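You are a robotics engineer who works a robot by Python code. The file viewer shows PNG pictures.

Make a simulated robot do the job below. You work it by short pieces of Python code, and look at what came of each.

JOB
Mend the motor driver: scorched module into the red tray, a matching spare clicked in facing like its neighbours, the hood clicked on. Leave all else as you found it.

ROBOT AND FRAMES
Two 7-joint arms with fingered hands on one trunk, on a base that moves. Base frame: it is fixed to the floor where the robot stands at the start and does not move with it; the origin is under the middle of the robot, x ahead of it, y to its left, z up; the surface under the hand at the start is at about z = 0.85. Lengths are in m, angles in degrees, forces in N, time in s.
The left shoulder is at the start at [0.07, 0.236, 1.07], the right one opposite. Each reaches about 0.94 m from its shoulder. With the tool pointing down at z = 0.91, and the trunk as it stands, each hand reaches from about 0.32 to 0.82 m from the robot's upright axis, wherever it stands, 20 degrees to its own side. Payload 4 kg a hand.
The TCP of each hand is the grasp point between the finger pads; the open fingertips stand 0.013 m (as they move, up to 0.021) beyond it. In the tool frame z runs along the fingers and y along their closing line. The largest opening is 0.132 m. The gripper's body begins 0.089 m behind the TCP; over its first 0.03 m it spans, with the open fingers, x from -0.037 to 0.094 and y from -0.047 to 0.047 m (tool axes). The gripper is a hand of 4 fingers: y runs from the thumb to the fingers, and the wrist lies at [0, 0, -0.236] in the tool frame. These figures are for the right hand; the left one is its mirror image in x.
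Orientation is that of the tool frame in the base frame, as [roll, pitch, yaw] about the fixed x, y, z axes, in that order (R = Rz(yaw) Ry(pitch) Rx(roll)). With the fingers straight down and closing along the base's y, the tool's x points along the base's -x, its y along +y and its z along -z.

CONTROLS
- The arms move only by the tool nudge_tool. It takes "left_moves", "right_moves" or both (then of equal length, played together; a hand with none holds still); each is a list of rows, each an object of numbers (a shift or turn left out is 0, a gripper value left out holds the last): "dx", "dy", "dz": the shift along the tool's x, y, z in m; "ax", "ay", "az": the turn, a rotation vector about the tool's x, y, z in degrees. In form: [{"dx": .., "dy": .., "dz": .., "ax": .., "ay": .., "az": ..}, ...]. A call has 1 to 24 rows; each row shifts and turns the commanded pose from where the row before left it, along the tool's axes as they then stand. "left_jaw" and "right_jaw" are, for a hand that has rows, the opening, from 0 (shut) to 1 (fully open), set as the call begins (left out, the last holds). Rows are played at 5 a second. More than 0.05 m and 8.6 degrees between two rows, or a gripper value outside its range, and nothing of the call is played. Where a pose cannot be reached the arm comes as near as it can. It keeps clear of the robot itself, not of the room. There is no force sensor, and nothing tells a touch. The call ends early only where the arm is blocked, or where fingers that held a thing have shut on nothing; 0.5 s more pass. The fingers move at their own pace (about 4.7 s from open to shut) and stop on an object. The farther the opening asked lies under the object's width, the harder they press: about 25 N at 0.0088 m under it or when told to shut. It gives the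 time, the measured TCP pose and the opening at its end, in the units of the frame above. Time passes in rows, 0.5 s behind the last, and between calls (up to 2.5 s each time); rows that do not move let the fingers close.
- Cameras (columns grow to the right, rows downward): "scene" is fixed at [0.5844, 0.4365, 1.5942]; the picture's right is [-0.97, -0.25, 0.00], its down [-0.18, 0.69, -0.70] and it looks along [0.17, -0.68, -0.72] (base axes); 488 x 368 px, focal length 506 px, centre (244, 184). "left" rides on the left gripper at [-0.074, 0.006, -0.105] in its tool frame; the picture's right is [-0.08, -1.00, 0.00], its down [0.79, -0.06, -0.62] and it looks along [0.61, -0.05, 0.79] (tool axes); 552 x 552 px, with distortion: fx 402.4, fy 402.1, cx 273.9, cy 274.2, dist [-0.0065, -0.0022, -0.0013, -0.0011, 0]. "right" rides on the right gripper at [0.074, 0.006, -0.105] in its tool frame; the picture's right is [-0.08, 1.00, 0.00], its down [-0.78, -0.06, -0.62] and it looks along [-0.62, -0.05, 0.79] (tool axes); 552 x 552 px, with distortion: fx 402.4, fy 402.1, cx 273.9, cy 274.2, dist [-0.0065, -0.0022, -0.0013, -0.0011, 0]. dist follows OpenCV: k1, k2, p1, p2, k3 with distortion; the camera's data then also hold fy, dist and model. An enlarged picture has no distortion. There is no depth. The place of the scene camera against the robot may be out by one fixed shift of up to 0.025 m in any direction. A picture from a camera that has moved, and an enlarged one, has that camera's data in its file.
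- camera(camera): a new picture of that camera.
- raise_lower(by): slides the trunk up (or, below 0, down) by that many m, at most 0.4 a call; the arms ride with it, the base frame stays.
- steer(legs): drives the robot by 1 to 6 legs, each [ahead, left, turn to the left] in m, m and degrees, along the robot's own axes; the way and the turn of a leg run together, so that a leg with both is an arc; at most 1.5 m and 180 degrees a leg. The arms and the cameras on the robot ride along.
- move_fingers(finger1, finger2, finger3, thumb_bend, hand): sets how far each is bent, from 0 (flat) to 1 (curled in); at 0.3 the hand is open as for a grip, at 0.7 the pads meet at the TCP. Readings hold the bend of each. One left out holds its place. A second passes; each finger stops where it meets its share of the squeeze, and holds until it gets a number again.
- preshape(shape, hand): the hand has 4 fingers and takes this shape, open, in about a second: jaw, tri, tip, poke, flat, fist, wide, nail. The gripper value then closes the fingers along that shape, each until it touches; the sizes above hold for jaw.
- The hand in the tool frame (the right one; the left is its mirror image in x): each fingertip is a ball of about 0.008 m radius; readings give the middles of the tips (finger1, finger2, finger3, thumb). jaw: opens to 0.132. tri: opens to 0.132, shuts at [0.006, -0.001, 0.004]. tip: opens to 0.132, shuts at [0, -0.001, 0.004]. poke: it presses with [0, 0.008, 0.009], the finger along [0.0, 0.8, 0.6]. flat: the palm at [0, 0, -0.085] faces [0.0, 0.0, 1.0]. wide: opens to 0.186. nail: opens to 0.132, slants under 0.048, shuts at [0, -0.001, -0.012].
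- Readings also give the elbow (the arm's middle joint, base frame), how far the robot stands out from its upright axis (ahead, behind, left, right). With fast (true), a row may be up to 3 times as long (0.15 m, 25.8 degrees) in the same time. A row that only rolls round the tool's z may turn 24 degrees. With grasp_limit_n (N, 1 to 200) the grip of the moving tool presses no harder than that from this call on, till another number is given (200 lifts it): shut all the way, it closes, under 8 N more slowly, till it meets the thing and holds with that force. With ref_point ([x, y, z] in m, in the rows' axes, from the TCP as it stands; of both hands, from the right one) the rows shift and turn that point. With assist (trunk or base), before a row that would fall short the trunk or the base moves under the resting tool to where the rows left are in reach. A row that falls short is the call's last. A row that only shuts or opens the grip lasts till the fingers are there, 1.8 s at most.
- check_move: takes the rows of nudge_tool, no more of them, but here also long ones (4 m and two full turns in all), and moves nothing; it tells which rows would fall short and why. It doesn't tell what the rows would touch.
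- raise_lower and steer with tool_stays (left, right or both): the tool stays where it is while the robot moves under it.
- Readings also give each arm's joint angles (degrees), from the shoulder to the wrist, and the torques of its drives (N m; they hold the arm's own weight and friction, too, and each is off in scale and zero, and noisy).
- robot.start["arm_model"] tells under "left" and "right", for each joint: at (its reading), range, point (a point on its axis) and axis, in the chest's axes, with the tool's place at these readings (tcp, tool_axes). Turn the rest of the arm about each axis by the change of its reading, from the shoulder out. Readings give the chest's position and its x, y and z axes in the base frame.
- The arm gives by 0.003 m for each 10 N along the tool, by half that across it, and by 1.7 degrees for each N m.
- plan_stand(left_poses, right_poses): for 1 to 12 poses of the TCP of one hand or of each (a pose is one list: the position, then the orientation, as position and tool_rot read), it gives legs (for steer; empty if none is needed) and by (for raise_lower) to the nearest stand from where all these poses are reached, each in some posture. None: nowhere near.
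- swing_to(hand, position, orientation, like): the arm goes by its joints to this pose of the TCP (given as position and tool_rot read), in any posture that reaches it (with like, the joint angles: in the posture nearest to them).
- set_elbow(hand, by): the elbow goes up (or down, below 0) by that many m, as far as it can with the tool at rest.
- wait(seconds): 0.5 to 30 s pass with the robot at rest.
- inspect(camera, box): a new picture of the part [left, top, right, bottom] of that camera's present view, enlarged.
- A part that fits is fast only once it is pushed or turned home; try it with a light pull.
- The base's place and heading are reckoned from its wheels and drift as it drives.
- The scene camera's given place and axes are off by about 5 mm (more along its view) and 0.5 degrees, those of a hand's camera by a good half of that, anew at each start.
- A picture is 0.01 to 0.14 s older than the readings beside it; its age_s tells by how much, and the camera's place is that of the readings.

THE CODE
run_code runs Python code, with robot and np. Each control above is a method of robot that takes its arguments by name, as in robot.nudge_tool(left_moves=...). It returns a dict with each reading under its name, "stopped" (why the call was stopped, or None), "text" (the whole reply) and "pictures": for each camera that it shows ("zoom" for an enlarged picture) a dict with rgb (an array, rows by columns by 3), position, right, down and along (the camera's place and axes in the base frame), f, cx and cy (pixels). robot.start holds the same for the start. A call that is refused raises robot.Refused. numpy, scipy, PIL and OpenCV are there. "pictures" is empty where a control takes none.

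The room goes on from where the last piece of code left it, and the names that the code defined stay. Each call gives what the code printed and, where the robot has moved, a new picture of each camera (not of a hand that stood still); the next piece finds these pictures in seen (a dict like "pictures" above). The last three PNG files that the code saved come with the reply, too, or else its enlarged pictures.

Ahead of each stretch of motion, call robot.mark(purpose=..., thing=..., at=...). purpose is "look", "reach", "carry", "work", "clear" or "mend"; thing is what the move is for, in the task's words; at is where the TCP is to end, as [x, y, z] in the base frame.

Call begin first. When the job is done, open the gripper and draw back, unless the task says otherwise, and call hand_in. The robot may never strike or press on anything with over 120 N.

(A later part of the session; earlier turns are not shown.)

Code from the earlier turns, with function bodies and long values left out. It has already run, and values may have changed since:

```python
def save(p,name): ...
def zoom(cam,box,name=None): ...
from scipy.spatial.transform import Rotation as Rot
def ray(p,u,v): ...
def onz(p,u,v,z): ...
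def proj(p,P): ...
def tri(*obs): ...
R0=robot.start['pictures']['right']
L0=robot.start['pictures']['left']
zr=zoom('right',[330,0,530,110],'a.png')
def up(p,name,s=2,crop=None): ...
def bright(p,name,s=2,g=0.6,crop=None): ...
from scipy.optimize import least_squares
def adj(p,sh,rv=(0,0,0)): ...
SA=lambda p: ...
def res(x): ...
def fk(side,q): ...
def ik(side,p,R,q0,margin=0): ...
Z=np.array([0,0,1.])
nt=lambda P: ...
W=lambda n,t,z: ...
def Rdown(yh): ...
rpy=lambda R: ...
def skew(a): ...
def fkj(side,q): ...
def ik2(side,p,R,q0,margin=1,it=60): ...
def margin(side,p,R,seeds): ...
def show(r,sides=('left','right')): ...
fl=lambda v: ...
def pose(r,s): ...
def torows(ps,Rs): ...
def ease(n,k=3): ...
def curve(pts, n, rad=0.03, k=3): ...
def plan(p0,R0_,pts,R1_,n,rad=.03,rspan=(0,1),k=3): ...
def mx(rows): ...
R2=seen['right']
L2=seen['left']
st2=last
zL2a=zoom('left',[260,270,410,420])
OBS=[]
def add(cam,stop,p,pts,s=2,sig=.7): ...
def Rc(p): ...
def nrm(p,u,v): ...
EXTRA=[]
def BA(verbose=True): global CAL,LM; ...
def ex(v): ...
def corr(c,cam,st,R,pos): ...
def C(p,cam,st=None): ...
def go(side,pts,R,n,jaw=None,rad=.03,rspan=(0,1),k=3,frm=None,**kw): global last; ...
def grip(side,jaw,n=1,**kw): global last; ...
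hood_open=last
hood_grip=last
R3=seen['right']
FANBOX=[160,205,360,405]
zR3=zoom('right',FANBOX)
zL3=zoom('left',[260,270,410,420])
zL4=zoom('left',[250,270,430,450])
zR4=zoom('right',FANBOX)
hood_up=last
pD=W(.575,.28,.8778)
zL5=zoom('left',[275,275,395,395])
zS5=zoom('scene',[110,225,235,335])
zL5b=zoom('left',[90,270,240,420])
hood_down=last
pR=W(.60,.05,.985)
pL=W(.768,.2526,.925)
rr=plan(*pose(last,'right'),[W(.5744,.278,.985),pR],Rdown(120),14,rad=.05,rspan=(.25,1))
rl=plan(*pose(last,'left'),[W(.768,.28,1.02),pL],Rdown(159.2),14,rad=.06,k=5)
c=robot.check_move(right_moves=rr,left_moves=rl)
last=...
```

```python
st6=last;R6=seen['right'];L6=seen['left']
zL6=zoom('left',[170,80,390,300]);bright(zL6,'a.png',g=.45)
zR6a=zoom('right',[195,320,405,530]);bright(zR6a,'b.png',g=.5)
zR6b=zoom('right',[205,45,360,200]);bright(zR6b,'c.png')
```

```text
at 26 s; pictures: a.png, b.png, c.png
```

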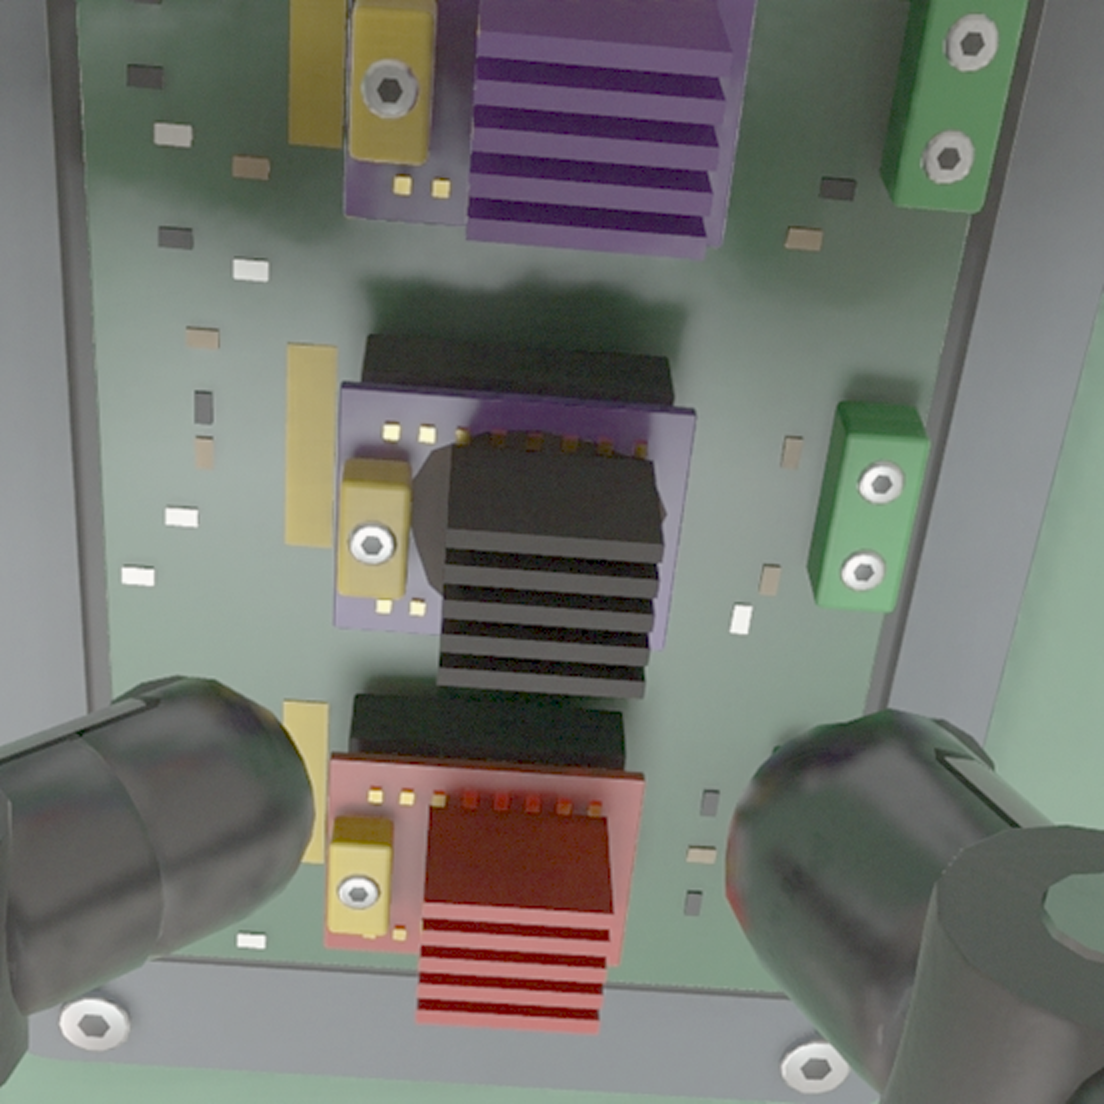

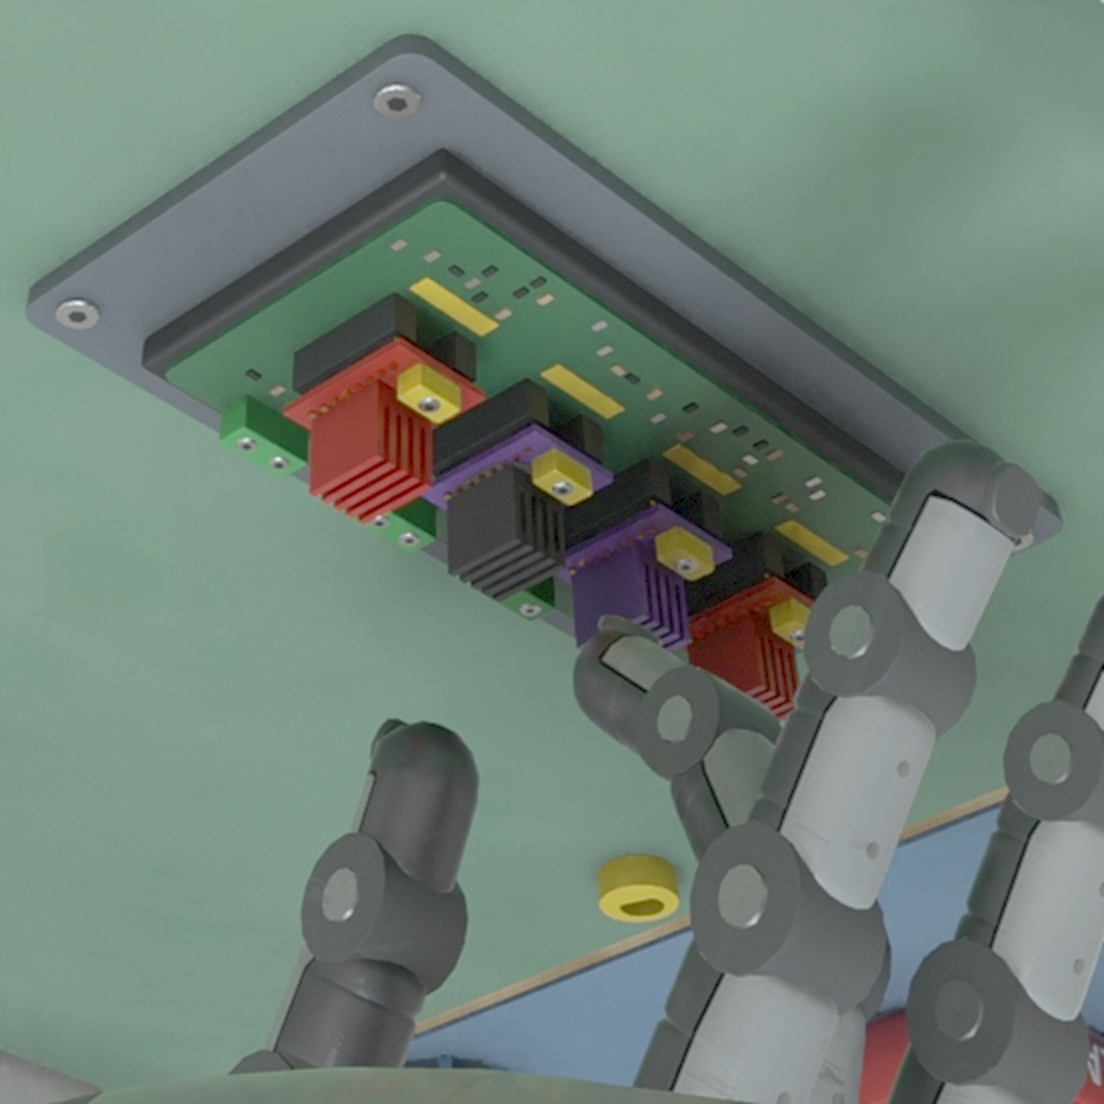

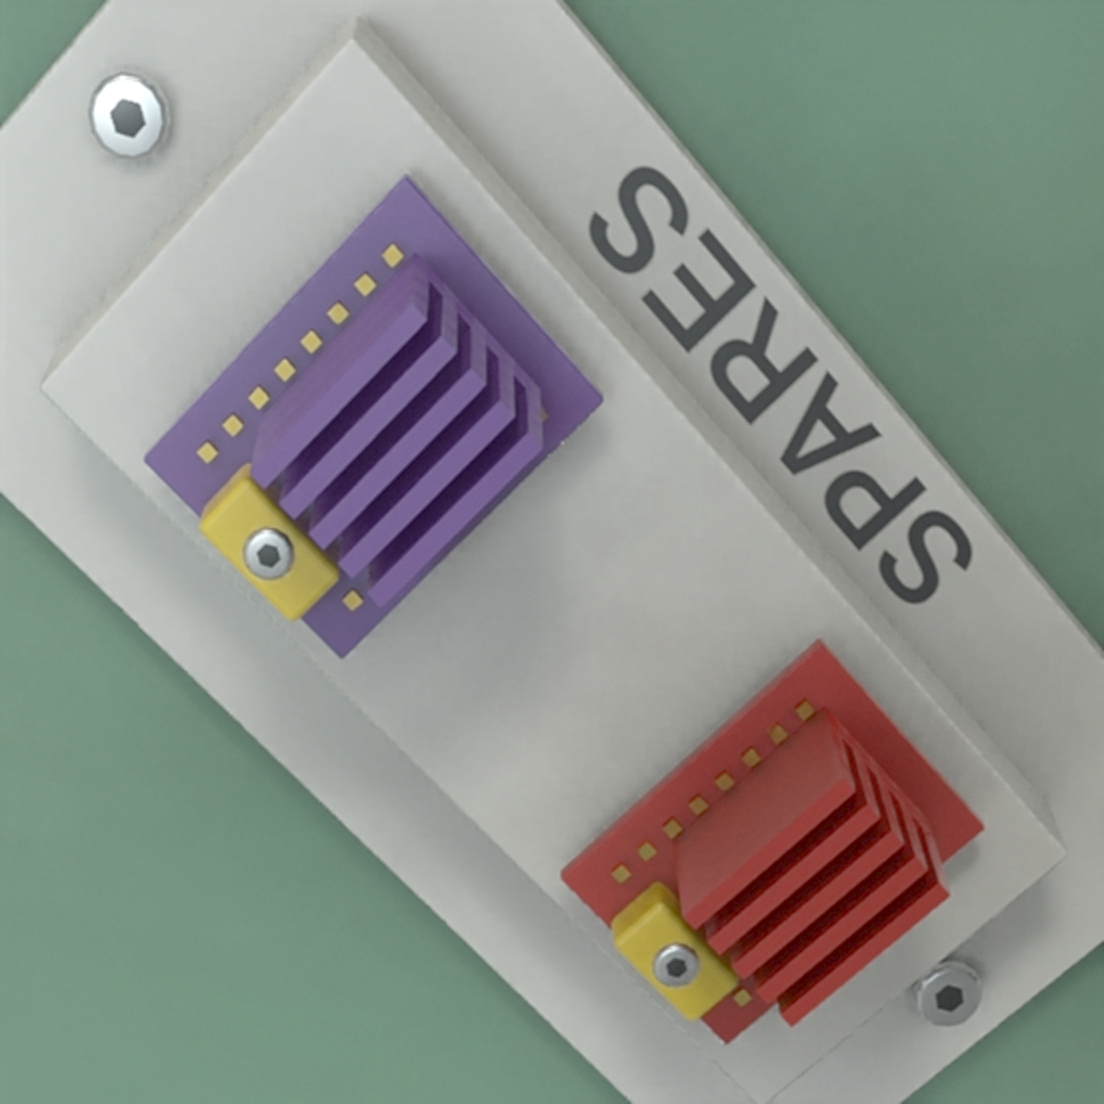

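```python
add('left',6,zL6,dict(s3=(94,1025),s4=(816,1070),pot2=(390,91),pot3=(372,545),pot4=(358,893),t3=(972,44),t4=(949,159),t5=(882,484),t6=(863,572),
  m3a=(446,532),m3b=(663,546),m3c=(643,697),m3d=(437,685),b3a=(341,387),b3b=(696,413),b3c=(664,649),b3d=(334,629)))
add('right',6,zR6a,dict(s3=(397,104),s4=(78,316),pot4=(429,405),pot3=(562,489),pot2=(686,565),t8=(247,444),t7=(279,464),t5=(408,541),t3=(530,610),yellow=(639,903)))
add('right',6,zR6b,dict(spscrew=(949,997),spscrew2=(128,118),purpot=(268,555),redpot=(676,967),pcb1=(561,877),pcb2=(820,643),pcb3=(984,827),pcb4=(726,1044),hs3=(949,894),hs4=(793,1026)))
add('right',0,zr,dict(spscrew2=(78,29)),1)
BA()
for n in('pot2','pot3','pot4','purpot','redpot','s3','s4','pcb1','pcb2','pcb3','pcb4','hs1','hs2','hs3','hs4'):print(n,nt(LM[n]))
print(CAL['left',6],CAL['right',6])
cL=C(zL6,'left',6);cR=C(zR6a,'right',6)
zt=LM['pot3'][2]+.0096
print([nt(onz(cL,u/2,v/2,zt)) for u,v in[(446,532),(663,546),(643,697),(437,685)]])
print([nt(onz(cL,u/2,v/2,zt-.015)) for u,v in[(341,387),(696,413),(664,649),(334,629)]])
pL_,RL_=pose(last,'left')
def tool(X,r=None,s='left'):
    p,R=pose(r or last,s);return R.T@(X-p)
for n,a,b in[('fingerball',(cL,186/2,803/2),(cR,621/2,678/2)),('thumbball',(cL,869/2,862/2),(cR,428/2,776/2)),('dipF',(C(L6,'left',6),142,242),None),('dipT',(C(L6,'left',6),392,263),None)]:
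    if b:X,e=tri(a,b);print(n,tool(X),e)
    else:
        o,d=ray(*a);o=tool(o);d=RL_.T@d;print(n,o+d*((-.009 if n=='dipF' else -.0105)-o[0])/d[0])
print([proj(cL,pL_+RL_@np.array(last['left_fingertips'][i]))*2 for i in(1,3)],[proj(cR,pL_+RL_@np.array(last['left_fingertips'][i]))*2 for i in(1,3)])
for n,(u,v) in dict(nailF=(601,622),nailT=(397,720)).items():
    o,d=ray(cR,u/2,v/2);o=tool(o);d=RL_.T@d;print(n,o+d*(0.001-o[0])/d[0])
```

```text
cost 30.55714558568455 {'scene': array([ 0.0209, -0.0003,  0.0067, -0.0072, -0.0065,  0.0045]), 'right': array([ 0.0015,  0.0009, -0.0006,  0.0025, -0.0039,  0.0081]), 'left': array([-0.0018,  0.0002,  0.0024, -0.0024,  0.0037, -0.0007]), 'odo': array([-0.0039, -0.0044,  0.0031]), 'larm': array([-0.0005, -0.0001, -0.0002])}
big []
pot2 [0.7542 0.286  0.8817]
pot3 [0.7541 0.2521 0.8817]
pot4 [0.754  0.2181 0.8817]
purpot [0.6056 0.0366 0.8735]
redpot [0.6057 0.0826 0.8736]
s3 [0.7248 0.1804 0.8574]
s4 [0.8047 0.1802 0.8576]
pcb1 [0.6088 0.0723 0.868 ]
pcb2 [0.581  0.0723 0.868 ]
pcb3 [0.581 0.093 0.868]
pcb4 [0.6088 0.0931 0.868 ]
hs1 [0.5999 0.0763 0.8833]
hs2 [0.5838 0.076  0.8831]
hs3 [0.5839 0.0891 0.8832]
hs4 [0.5999 0.0892 0.8831]
[-0.0006 -0.0002 -0.0001 -0.      0.001   0.0008] [ 0.0001 -0.0006  0.0001 -0.0009  0.0008 -0.0012]
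[array([0.7598, 0.2583, 0.8913]), array([0.7758, 0.2584, 0.8913]), array([0.7758, 0.2456, 0.8913]), array([0.7598, 0.2454, 0.8913])]
[array([0.751 , 0.2626, 0.8763]), array([0.7788, 0.2626, 0.8763]), array([0.7789, 0.2417, 0.8763]), array([0.751 , 0.2415, 0.8763])]
fingerball [0.0013 0.0218 0.0034] [0.0001, 0.0001]
thumbball [ 0.0011 -0.0215  0.0022] [0.0006, 0.0006]
dipF [-0.009   0.0366 -0.0147]
dipT [-0.0105 -0.0297 -0.0193]
[array([198.4191, 775.2775]), array([881.5717, 835.9782])] [array([622.5683, 670.8983]), array([425.9918, 780.5292])]
nailF [0.001  0.0183 0.0144]
nailT [ 0.001  -0.0283  0.0146]
at 26 s; pictures: none, as the robot has not moved
```

```python
r=robot.camera(camera='left');print(r.keys(),r['text'][:300])
print(tool(r['pictures']['left']['position']),tool(zL6['position']),tool(L6['position']),tool(L2['position'],st2),tool(zL2a['position'],st2),tool(zL5['position'],hood_down))
print(nt(L2['position']),nt(zL2a['position']),nt(zL3['position']),nt(zL4['position']),nt(zL5['position']))
for rr_ in(st2,hood_open,hood_grip,hood_up,hood_down):print(nt(np.array(rr_['left_position'])),rr_['chest position'])
print(tool(zR6a['position'],s='right'),tool(R2['position'],st2,'right'),tool(zR3['position'],hood_grip,'right'))
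```

```text
dict_keys(['stopped', 'text', 'taken', 'pictures']) taken
[-0.0734  0.004  -0.1065] [-0.0734  0.004  -0.1065] [-0.0734  0.004  -0.1065] [-0.0714  0.005  -0.105 ] [-0.0714  0.005  -0.105 ] [-0.0749  0.0057 -0.1051]
[0.673  0.6227 1.1765] [0.673  0.6227 1.1765] [0.6732 0.6228 1.1764] [0.6744 0.6242 1.1765] [0.674  0.6241 1.1766]
[0.678  0.5511 1.0716] [0.2825, 0.2149, 1.3165]
[0.6782 0.5513 1.0712] [0.2817, 0.2145, 1.3191]
[0.6781 0.5512 1.0714] [0.2813, 0.2147, 1.3191]
[0.68   0.5492 1.0714] [0.2816, 0.2145, 1.3191]
[0.6797 0.5491 1.0716] [0.2822, 0.2149, 1.3176]
[ 0.0742  0.007  -0.1042] [ 0.0754  0.0069 -0.1053] [ 0.0757  0.0072 -0.1049]
at 26 s; pictures: none, as the robot has not moved
```

```python
import inspect as _i
def BA(verbose=True):
    global CAL,LM
    names=sorted({o[0] for o in OBS});stops=sorted({(o[1],o[2]) for o in OBS if o[1]!='scene'})
    names=[n for n in names if len({(o[1],o[2] if o[1]!='scene' else 0) for o in OBS if o[0]==n})>1]
    obs=[o for o in OBS if o[0] in names]
    X0=np.array([tri(*[(o[3],o[4],o[5]) for o in obs if o[0]==n])[0] for n in names])
    G={}
    for o in obs:G.setdefault((o[1],o[2]),[]).append(o)
    obs=[o for g in G.values() for o in g]
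    pre=[(k,Rc(g[0][3]),np.array(g[0][3]['position']),np.array([names.index(o[0]) for o in g]),np.array([nrm(o[3],o[4],o[5]) for o in g]),np.array([o[3]['f']/np.hypot(o[6],o[3]['f']*.0002) for o in g])) for k,g in G.items()]
    def unpack(x):
        c=dict(scene=x[0:6],right=x[6:12],left=x[12:18],odo=x[18:21],larm=x[21:24])
        for i,s in enumerate(stops):c[s]=x[24+6*i:30+6*i]
        return c,x[24+6*len(stops):].reshape(-1,3)
    pri=np.r_[[.015]*3,[.009]*3,[.002,.002,.003],[.005]*3,[.002,.002,.003],[.005]*3,[.01,.01,.015],[.001]*3,([.001]*3+[.002]*3)*len(stops)]
    def f(x):
        c,X=unpack(x);r=[]
        for (cam,st),R,pos,I,uv,w in pre:
            R2_,p2=corr(c,cam,st,R,pos);q=(X[I]-p2)@R2_;r.append(((q[:,:2]/q[:,2:]-uv)*w[:,None]).ravel())
        r.append(x[:len(pri)]/pri)
        for e in EXTRA:r.append(e(c,dict(zip(names,X))))
        return np.concatenate(r)
    s=least_squares(f,np.r_[np.zeros(24+6*len(stops)),X0.ravel()],x_scale=.001,loss='soft_l1',f_scale=2)
    CAL,X=unpack(s.x);LM=dict(zip(names,X))
    if verbose:
        print('cost',s.cost,{k:v for k,v in CAL.items() if isinstance(k,str)})
        print('big',[(o[0],o[1],o[2],s.fun[2*i:2*i+2].round(1)) for i,o in enumerate(obs) if abs(s.fun[2*i:2*i+2]).max()>2])
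EXTRA[:]=[lambda c,X:np.array([X['s1'][2]-X['s2'][2],X['s1'][2]-X['s3'][2],X['s1'][2]-X['s4'][2],X['redpot'][2]-X['purpot'][2],X['spscrew'][2]-X['spscrew2'][2],X['f1'][2]-X['f3'][2],X['f2'][2]-X['f4'][2]])/.0001]
BA()
MOUNT={}
for s,lst,px in(('left',[(L0,robot.start),(L2,st2),(L6,st6),(zL5,hood_down)],-.074),('right',[(R0,robot.start),(R2,st2),(R6,st6),(R3,hood_grip),(zR4,hood_up)],.074)):
    Rm=Rot.from_matrix([pose(r,s)[1].T@Rc(p) for p,r in lst]);MOUNT[s]=(np.array([px,.006,-.105]),Rm.mean().as_matrix());print(MOUNT[s][1].T,np.degrees((Rm*Rm.mean().inv()).magnitude()))
def tp(cam,st):
    p=[o[3] for o in OBS if o[1]==cam and o[2]==st][0];m=CAL[cam,st]
    R=ex(m[3:])@Rc(p)@MOUNT[cam][1].T;pos=np.array(p['position'])+m[:3]+(CAL['larm'] if cam=='left' else 0)
    return pos-R@MOUNT[cam][0],R
pL_,RL_=tp('left',6);print(nt(pL_),rpy(RL_))
for n in('pot2','pot3','pot4','purpot','s1','s2','s3','s4','f1','f3','spscrew'):print(n,nt(LM[n]))
cL=C(zL6,'left',6);cR=C(zR6a,'right',6);zt=LM['pot3'][2]+.0096
HS=np.mean([onz(cL,u/2,v/2,zt) for u,v in[(446,532),(663,546),(643,697),(437,685)]],0);print('HS',nt(HS))
for n,a,b in[('fingerball',(cL,186/2,803/2),(cR,621/2,678/2)),('thumbball',(cL,869/2,862/2),(cR,428/2,776/2))]:
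    X,e=tri(a,b);print(n,nt(X),RL_.T@(X-pL_),e)
```

```text
cost 25.106996262421955 {'scene': array([ 0.0187, -0.0021,  0.0059, -0.0086, -0.0045,  0.0028]), 'right': array([ 0.0009,  0.001 , -0.0004,  0.0023, -0.0029,  0.0081]), 'left': array([-0.001 ,  0.0001,  0.0023, -0.0026,  0.0024, -0.0018]), 'odo': array([-0.0037, -0.004 ,  0.0027]), 'larm': array([-0.0003, -0.0001, -0.0002])}
big []
[[-0.0766 -0.9971 -0.0017]
 [ 0.7852 -0.0593 -0.6164]
 [ 0.6145 -0.0486  0.7874]] [0.1755 0.059  0.1249 0.0947]
[[-0.0768  0.997   0.0002]
 [-0.7842 -0.0603 -0.6175]
 [-0.6157 -0.0476  0.7865]] [0.1085 0.0666 0.0319 0.0565 0.185 ]
[0.7671 0.252  0.9242] [ 179.9745    0.0346 -110.8254]
pot2 [0.7546 0.286  0.8816]
pot3 [0.7546 0.252  0.8816]
pot4 [0.7544 0.218  0.8816]
purpot [0.6059 0.0362 0.8738]
s1 [0.8056 0.3579 0.8574]
s2 [0.7257 0.3581 0.8574]
s3 [0.7252 0.1802 0.8573]
s4 [0.8051 0.1801 0.8574]
f1 [0.7815 0.2849 0.914 ]
f3 [0.7494 0.2528 0.914 ]
spscrew [0.5953 0.1081 0.856 ]
HS [0.7683 0.2519 0.8912]
fingerball [0.7449 0.2519 0.9197] [0.     0.0222 0.0046] [0.0001, 0.0001]
thumbball [0.7883 0.2521 0.9209] [-0.0001 -0.0212  0.0033] [0.0006, 0.0006]
at 26 s; pictures: none, as the robot has not moved
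```

```python
def Rtilt(yh,a):
    # finger side raised by a degrees
    return Rdown(yh)@Rot.from_euler('x',-a,degrees=True).as_matrix()
print(nt(Rtilt(159.2,4)[:,1]))
pG=W(.7692,.2519,.8916)
robot.mark(purpose='reach',thing='scorched module',at=fl(pG))
go('left',[W(.7692,.2519,.907),pG],Rtilt(159.2,4),6,frm=(pL_,RL_),rad=.01,rspan=(0,.6))
cmdL=(pG,Rtilt(159.2,4));st7=last
LBOX=[170,140,390,360]
zL7=zoom('left',LBOX);bright(zL7,'a.png',g=.45)
zR7=zoom('right',[245,375,355,485]);bright(zR7,'b.png',g=.5)
```

```text
[-0.9976  0.      0.0698]
t 27.9 stopped None base [0.2741, 0.2143, -23.0] chest [0.2815, 0.2119, 1.3161]
left ntz [0.7704 0.2547 0.8917] rot [176.1, 0.2, -110.9] open 0.0276 q [92.5, -6.7, -122.9, 56.6, -64.0, 23.0, -21.0] 
   tq [25.52, -1.21, 4.76, -1.76, 0.03, 0.25, -0.19] bend [0.04, 0.62, 0.04, 0.62] tips [[-0.023, 0.099, -0.0084], [0.0002, 0.0213, 0.0052], [0.0237, 0.0988, -0.0094], [-0.0002, -0.0226, 0.0026]]
at 28 s; pictures: scene, left, a.png, b.png
```

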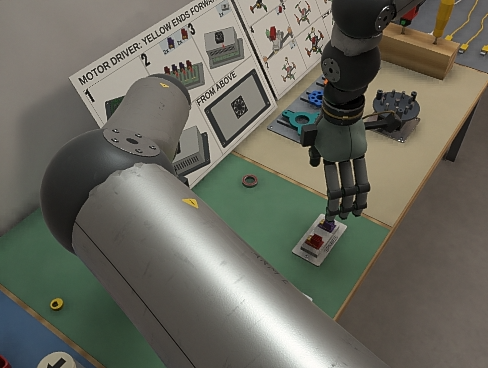

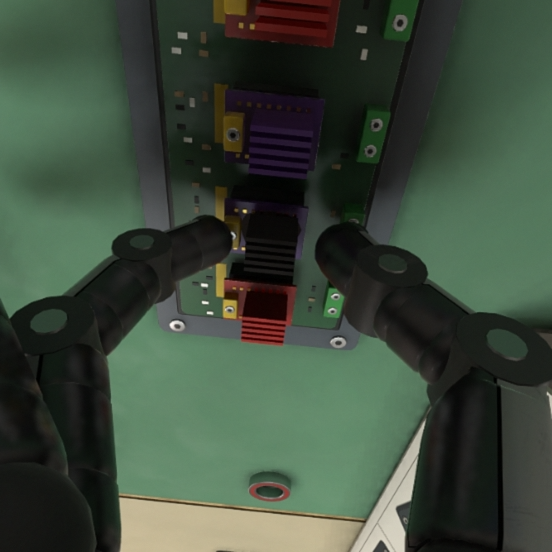

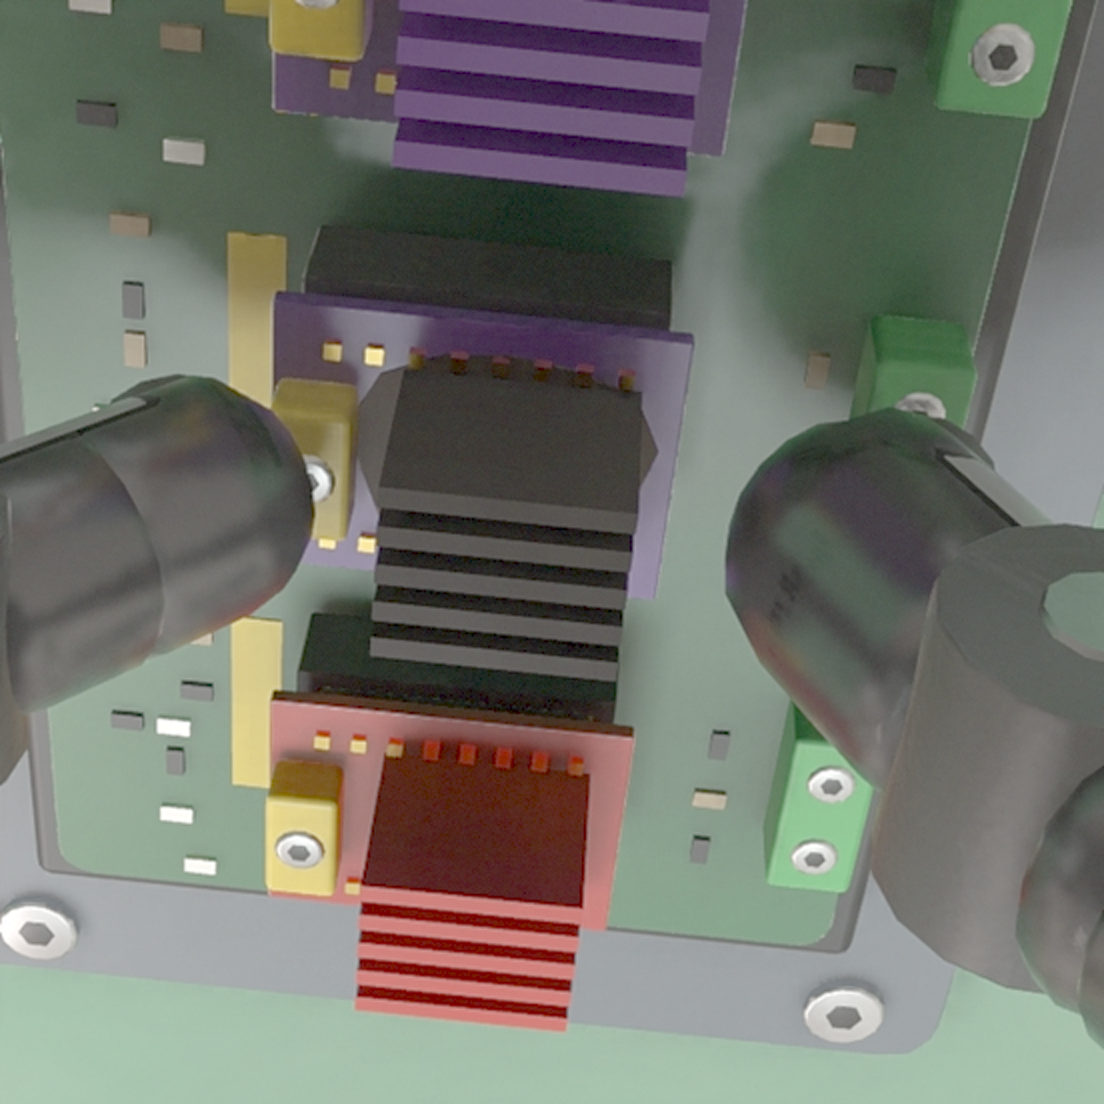

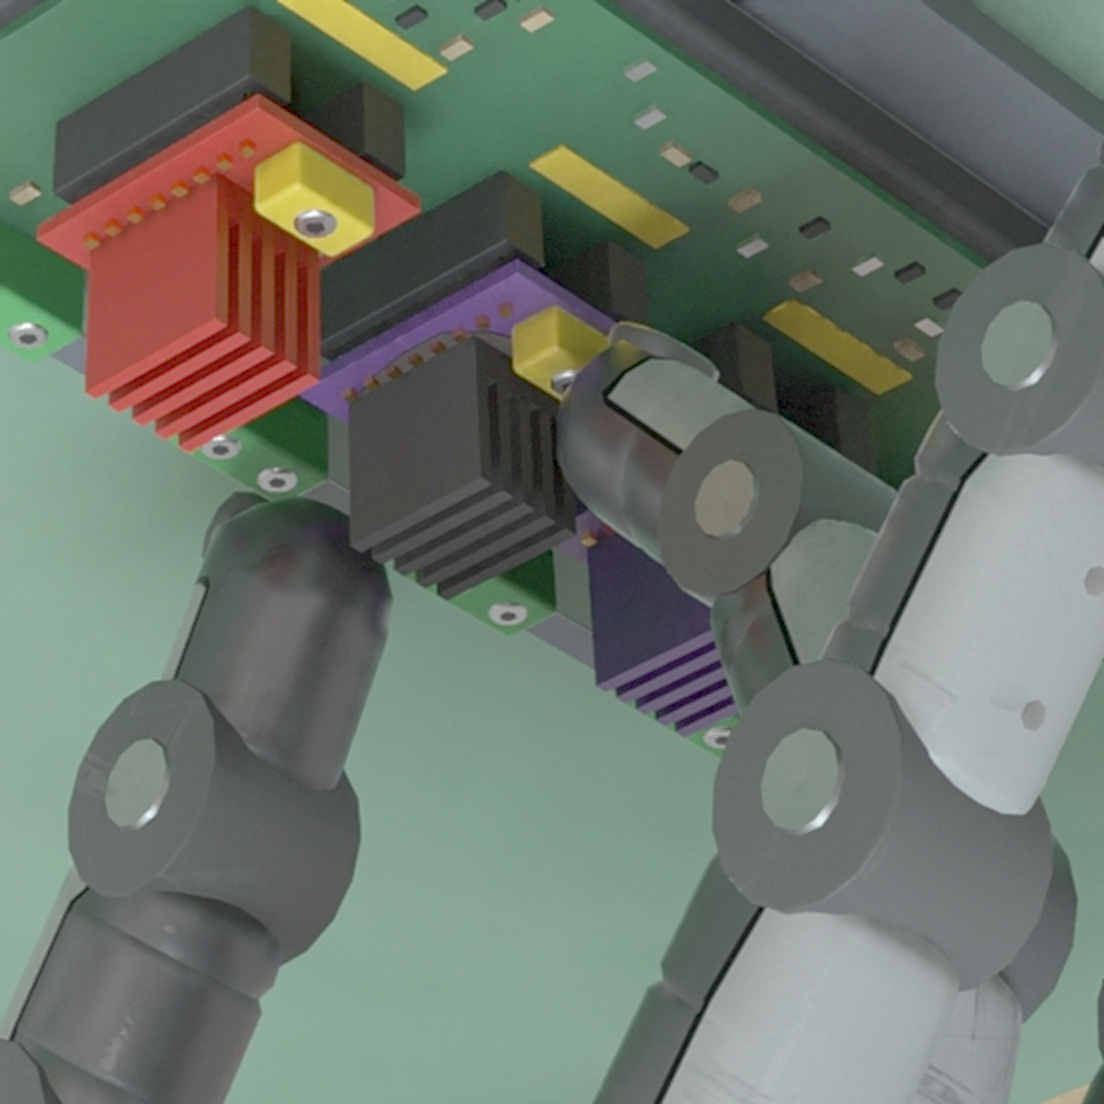

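```python
add('left',7,zL7,dict(s3=(36,934),s4=(843,1017),pot4=(299,852),t4=(1003,56),t7=(831,787),t8=(814,859),b3a=(275,297),b3b=(693,339),b3c=(655,598)))
add('left',7,seen['left'],dict(pot2=(233,135)),1)
BA(False)
pL7,RL7=tp('left',7);print(nt(pL7),rpy(RL7),'prev',nt(tp('left',6)[0]))
cL=C(zL7,'left',7);cR=C(dict(zR7,position=zR6a['position'],right=zR6a['right'],down=zR6a['down'],along=zR6a['along']),'right',6)
print('chk',proj(cR,LM['pot4'])*2,(315,225))
zt=LM['pot3'][2]+.0096
print('HS',nt(np.mean([onz(cL,u/2,v/2,zt) for u,v in[(380,486),(638,511),(616,679),(370,654)]],0)))
for n,a,b in[('fingerball',(cL,188/2,503/2),(cR,647/2,428/2)),('thumbball',(cL,869/2,560/2),(cR,294/2,597/2))]:
    X,e=tri(a,b);print(n,nt(X),RL7.T@(X-pL7),e)
```

```text
[0.7702 0.2539 0.8919] [ 176.1514    0.1443 -110.8139] prev [0.7669 0.252  0.9246]
chk [319.1639 225.986 ] (315, 225)
HS [0.7684 0.2519 0.8915]
fingerball [0.7479 0.2536 0.8884] [0.0003 0.022  0.005 ] [0.0, 0.0]
thumbball [0.7918 0.2536 0.887 ] [ 0.0004 -0.0219  0.0034] [0.0, 0.0]
at 28 s; pictures: none, as the robot has not moved
```

```python
def shift(side,ds,R=None,**kw):
    global last
    R=pose(last,side)[1] if R is None else R
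    rows=[dict(zip(('dx','dy','dz'),map(float,R.T@W(*d)))) for d in ds]
    last=robot.nudge_tool(**{side+'_moves':rows},**kw);show(last,(side,));return last
shift('left',[(-.001,-.0017,0)])
grip('left',0.0);st8=last
zL8=zoom('left',LBOX);bright(zL8,'a.png',g=.45)
zR8=zoom('right',[245,375,355,485]);bright(zR8,'b.png',g=.5)
```

```text
t 28.4 stopped None base [0.2741, 0.2143, -23.0] chest [0.2814, 0.2118, 1.3161]
left ntz [0.7684 0.2519 0.8909] rot [176.1, 0.2, -110.9] open 0.0276 q [92.5, -6.9, -122.7, 56.8, -64.1, 22.8, -20.7] 
   tq [25.46, -1.08, 4.87, -1.86, -0.14, 0.24, -0.12] bend [0.04, 0.62, 0.04, 0.62] tips [[-0.023, 0.099, -0.0084], [0.0002, 0.0213, 0.0052], [0.0237, 0.0988, -0.0094], [-0.0002, -0.0226, 0.0026]]
t 30.7 stopped None base [0.2741, 0.2143, -23.0] chest [0.2814, 0.2116, 1.3162]
left ntz [0.7667 0.2521 0.8926] rot [175.8, 0.0, -110.8] open 0.0102 q [92.5, -7.1, -122.8, 56.3, -64.4, 23.6, -21.0] 
   tq [24.42, -0.24, 3.97, -2.77, 0.56, -0.56, -0.13] bend [0.14, 0.65, 0.14, 0.65] tips [[-0.0223, 0.0899, -0.0016], [-0.0001, 0.0147, 0.007], [0.0226, 0.0896, -0.0021], [0.0001, -0.0139, 0.0008]]
at 31 s; pictures: scene, left, a.png, b.png
```

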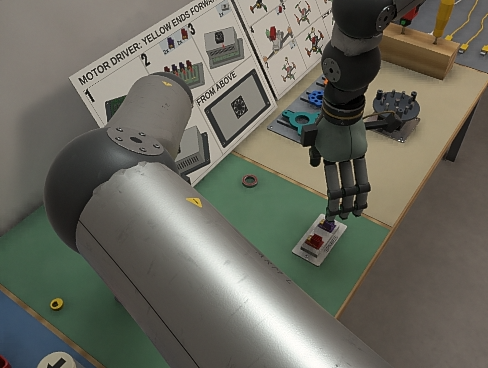

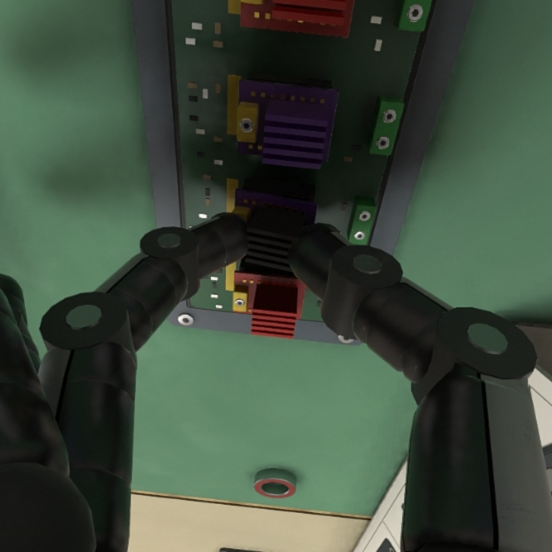

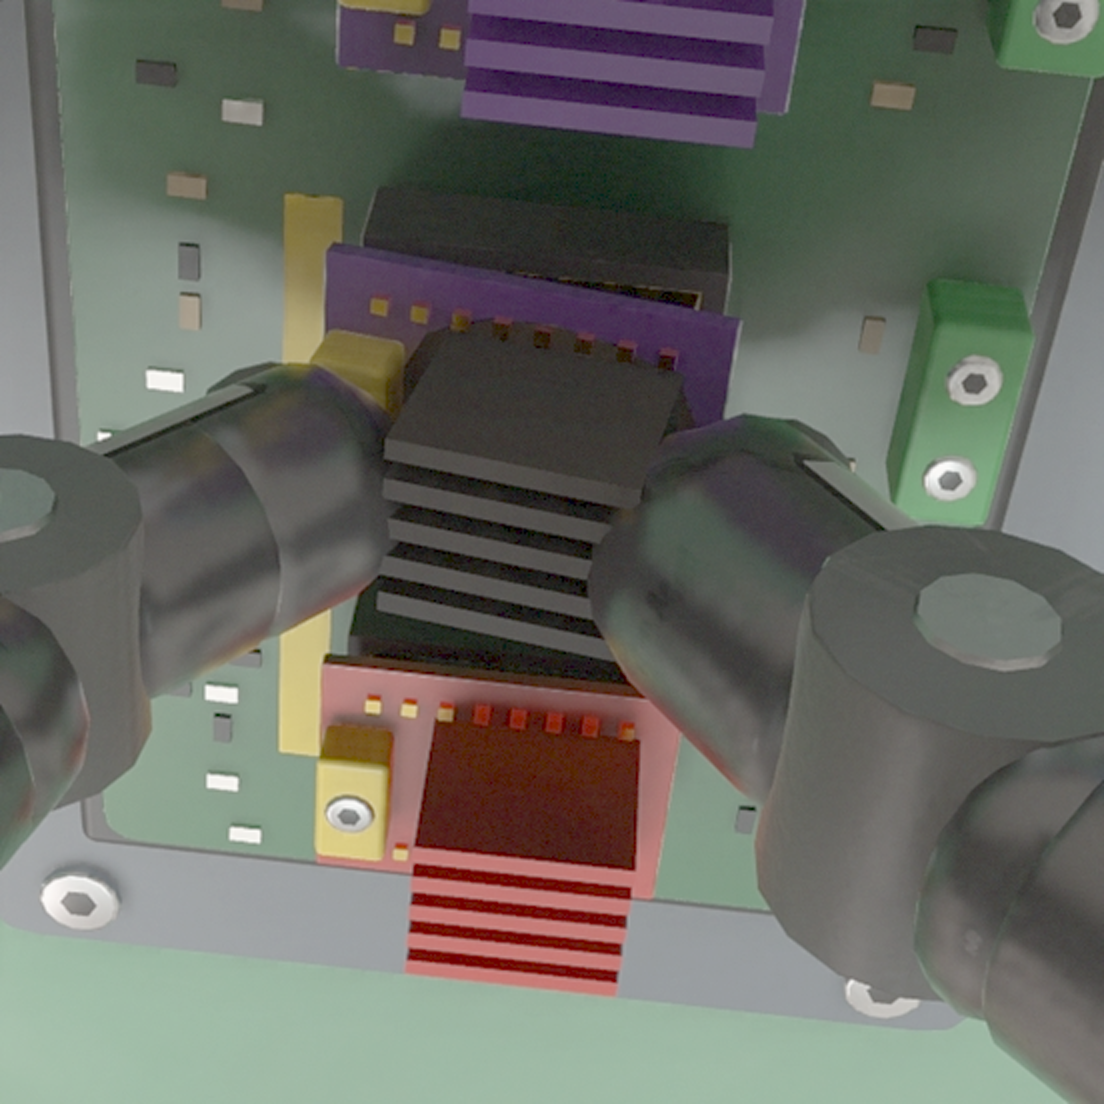

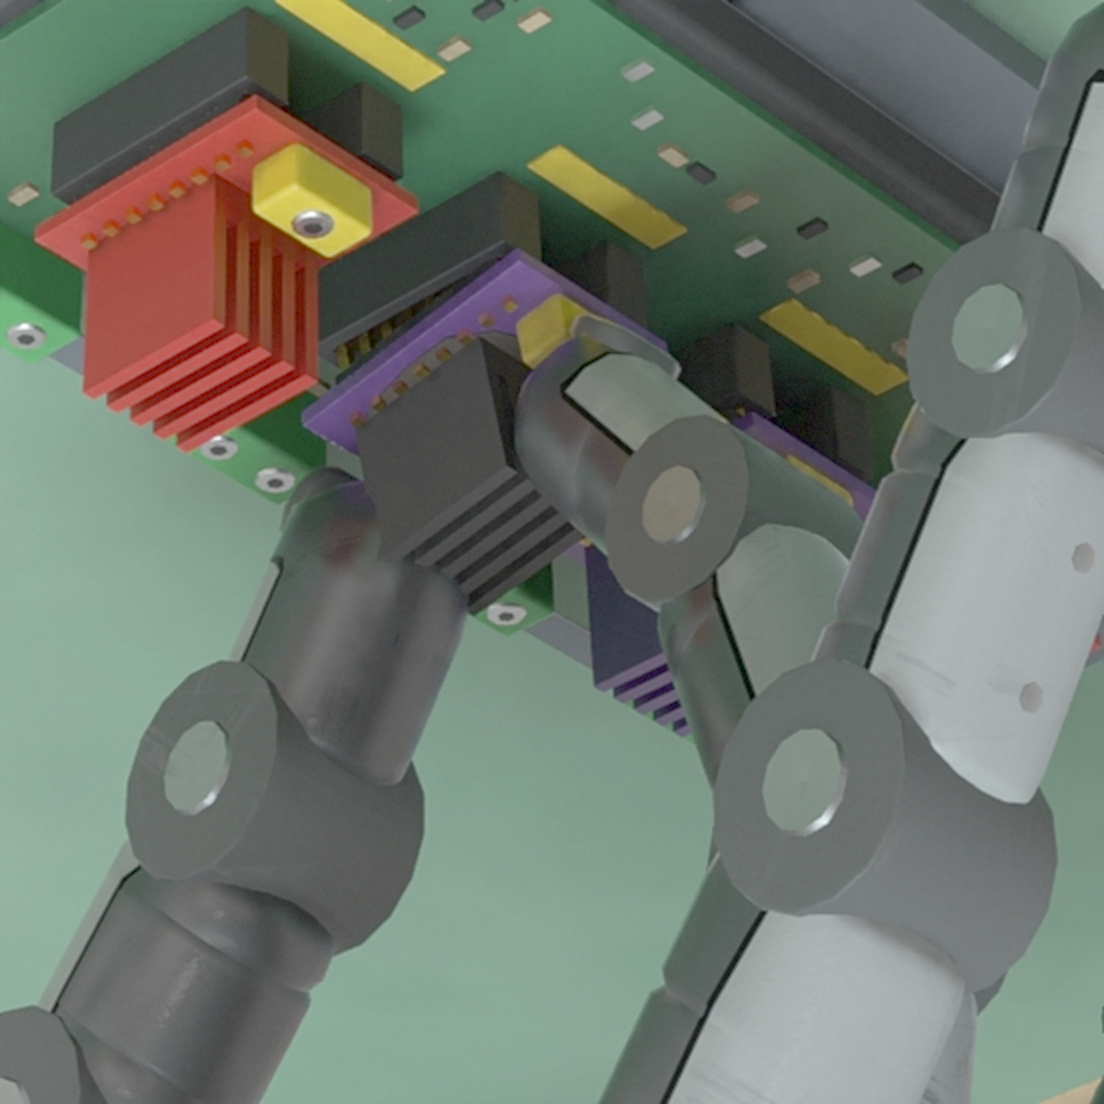

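```python
p0,R0_=pose(last,'left')
robot.mark(purpose='work',thing='scorched module',at=fl(p0+[0,0,.03]))
ref=np.array([0,0,.024]);ps=[p0];Rs=[R0_]
for h,a in[(.001,1.5),(.0025,3),(.0045,4),(.007,4),(.011,4),(.017,4),(.025,4),(.030,4)]:
    R=R0_@Rot.from_euler('x',-a,degrees=True).as_matrix();Rs.append(R);ps.append(p0+R0_@ref+h*Z-R@ref)
last=robot.nudge_tool(left_moves=torows(ps,Rs));show(last,('left',));st9=last
zL9=zoom('left',[170,110,390,330]);bright(zL9,'a.png',g=.45)
zR9=zoom('right',[245,385,365,505]);bright(zR9,'b.png',g=.5)
```

```text
t 32.7 stopped None base [0.2741, 0.2142, -23.0] chest [0.2813, 0.2122, 1.3164]
left ntz [0.7704 0.2525 0.921 ] rot [172.0, 0.2, -111.1] open 0.0094 q [94.5, -9.5, -124.0, 50.8, -68.1, 31.8, -25.1] 
   tq [25.59, -1.29, 4.05, -2.63, -0.21, 0.36, -0.2] bend [0.26, 0.65, 0.26, 0.66] tips [[-0.0229, 0.077, 0.0028], [-0.0003, 0.0149, 0.0076], [0.0229, 0.0783, 0.003], [-0.0001, -0.0126, 0.0007]]
at 33 s; pictures: scene, left, a.png, b.png
```

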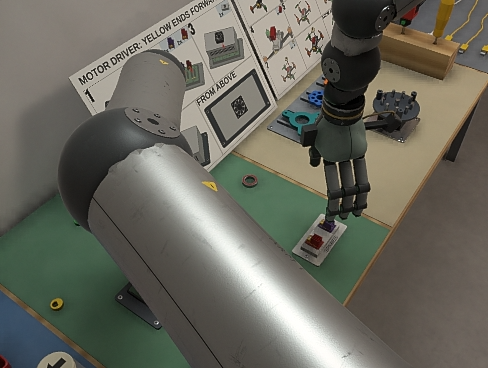

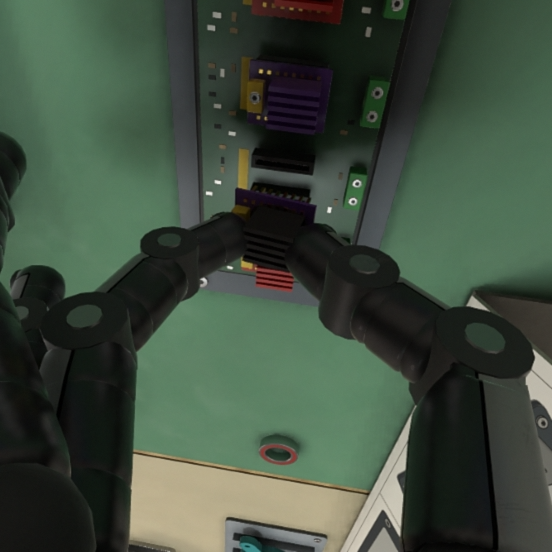

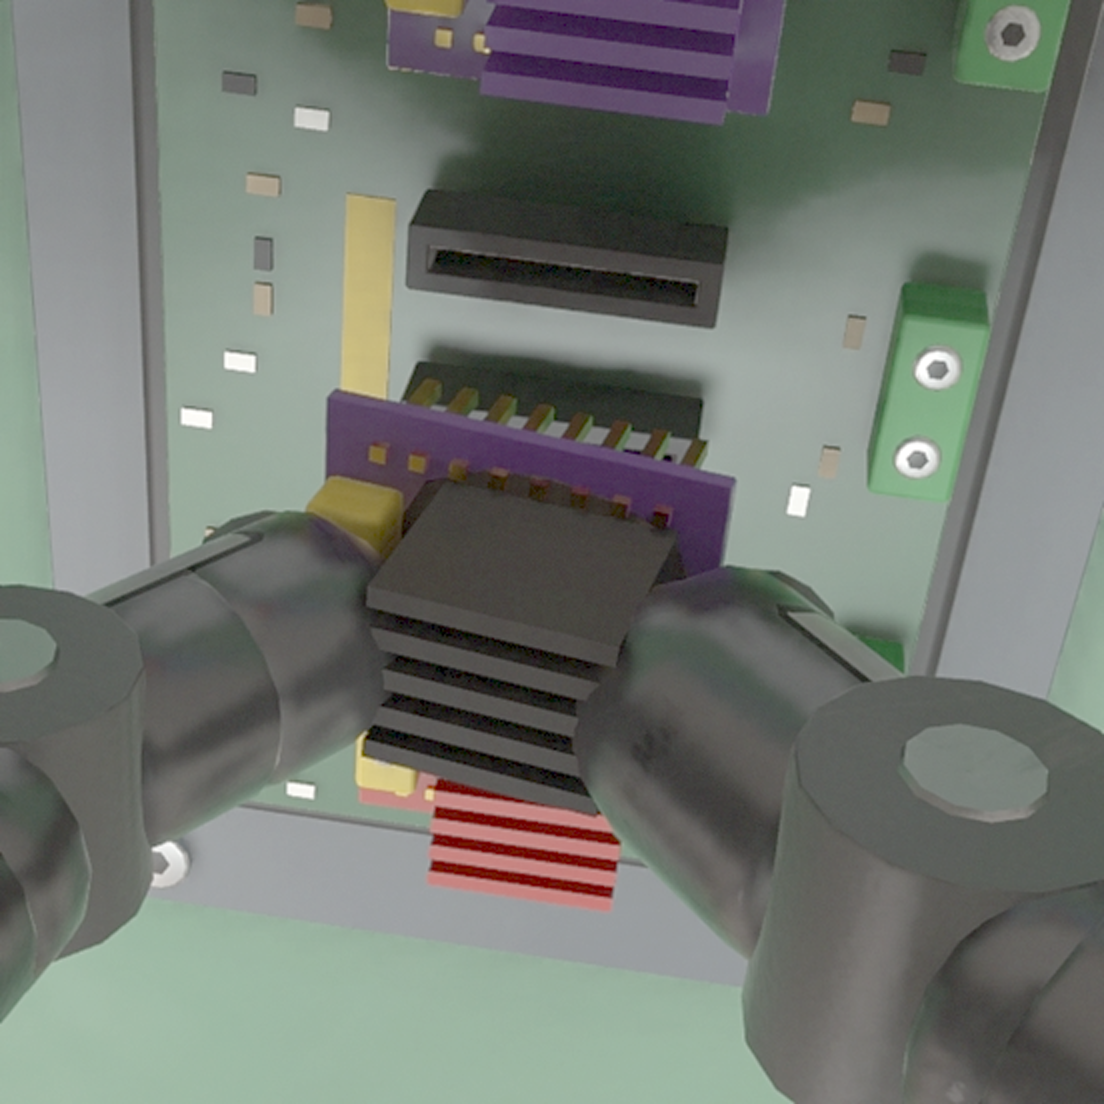

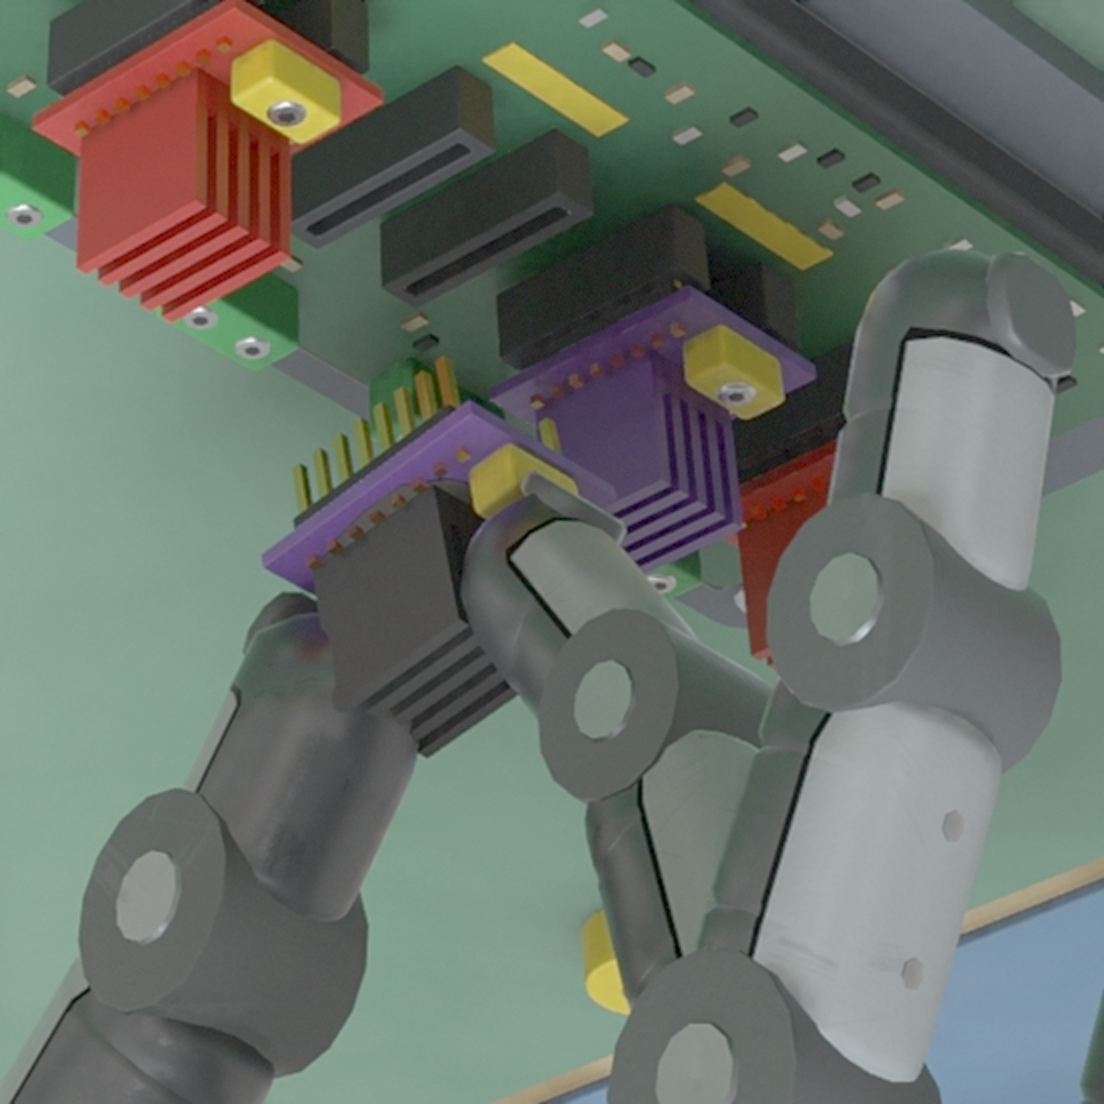

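```python
pT=W(.887,.590,.905)
Rt=Rdown(244)@Rot.from_euler('x',-12,degrees=True).as_matrix()
rl=plan(*pose(last,'left'),[W(.775,.27,1.0),W(.887,.590,1.0),pT],Rt,19,rad=.06,rspan=(.15,.85),k=3)
sp=nt(LM['purpot']);pS=W(sp[0]-.0138-.001,sp[1],.918)
rr=plan(*tp('right',6),[pS],Rtilt(-20.8,6),19,k=3)
print(mx(rl),mx(rr));c=robot.check_move(right_moves=rr,left_moves=rl);print(c['text'])
print(robot.check_move(left_moves=rl+[dict(zip(('dx','dy','dz'),map(float,Rt.T@Z*-.025)))])['text'])
if 'every row' in c['text']:
    robot.mark(purpose='carry',thing='scorched module',at=fl(pT-[0,0,.022]))
    last=robot.preshape(shape='tip',hand='right');show(last)
    last=robot.nudge_tool(right_moves=rr,left_moves=rl,right_jaw=0.2);show(last);st10=last
```

```text
(np.float64(0.0283), np.float64(7.16)) (np.float64(0.0041), np.float64(8.29))
every row is in reach
left fingertips at the last pose, as now bent (base frame): [[0.982, 0.178, 0.919], [1.029, 0.223, 0.901], [1.024, 0.159, 0.919], [1.042, 0.249, 0.902]]
right fingertips at the last pose, as now bent (base frame): [[0.633, -0.177, 0.92], [0.625, -0.198, 0.92], [0.616, -0.22, 0.92], [0.51, -0.155, 0.909]]
every row is in reach
left fingertips at the last pose, as now bent (base frame): [[0.982, 0.178, 0.894], [1.029, 0.223, 0.876], [1.024, 0.158, 0.894], [1.042, 0.249, 0.876]]
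t 33.6 stopped None base [0.2741, 0.2143, -23.0] chest [0.2814, 0.212, 1.3164]
left ntz [0.7704 0.2523 0.9206] rot [171.9, 0.2, -111.1] open 0.0092 q [94.4, -9.5, -124.1, 50.7, -68.1, 31.9, -25.1] 
   tq [25.8, -0.52, 4.55, -2.67, -0.11, 0.27, -0.17] bend [0.26, 0.65, 0.26, 0.66] tips [[-0.0229, 0.077, 0.0028], [0.0013, 0.0143, 0.0084], [0.0229, 0.0783, 0.003], [0.0003, -0.0135, 0.0011]]
right ntz [0.5989 0.0516 0.9865] rot [-179.9, 0.2, -149.8] open 0.1308 q [113.0, 47.4, -122.3, 126.4, -68.8, 3.3, 22.1] 
   tq [16.3, -3.78, 9.19, -0.63, -0.15, 0.1, -0.02] bend [0.03, 0.3, 0.05, 0.3] tips [[0.0233, 0.1011, -0.0114], [-0.001, 0.074, 0.0044], [-0.0226, 0.0997, -0.0097], [0.0, -0.0751, 0.0046]]
t 38.8 stopped None base [0.2741, 0.2143, -23.0] chest [0.2815, 0.2141, 1.318]
left ntz [0.8842 0.5907 0.9049] rot [168.1, -0.2, -25.7] open 0.0084 q [87.4, 21.9, -120.6, 32.4, -65.8, 36.2, 14.9] 
   tq [27.06, -1.63, 4.14, -2.04, 0.07, 0.11, -0.19] bend [0.26, 0.66, 0.26, 0.66] tips [[-0.0229, 0.077, 0.0028], [0.0005, 0.0143, 0.0073], [0.0229, 0.0783, 0.003], [-0.0002, -0.015, 0.0018]]
right ntz [0.5923 0.0372 0.919 ] rot [174.1, 0.3, 69.0] open 0.0276 q [99.1, 52.7, -119.7, 127.1, -66.5, -14.6, 158.9] 
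   tq [16.86, -2.69, 8.34, -0.32, 0.03, -0.18, -0.01] bend [0.07, 0.62, 0.01, 0.61] tips [[0.0243, 0.0958, -0.0053], [-0.0001, 0.0213, 0.0043], [-0.0226, 0.1032, -0.0131], [0.0002, -0.0229, 0.003]]
at 39 s; pictures: scene, right, left
```

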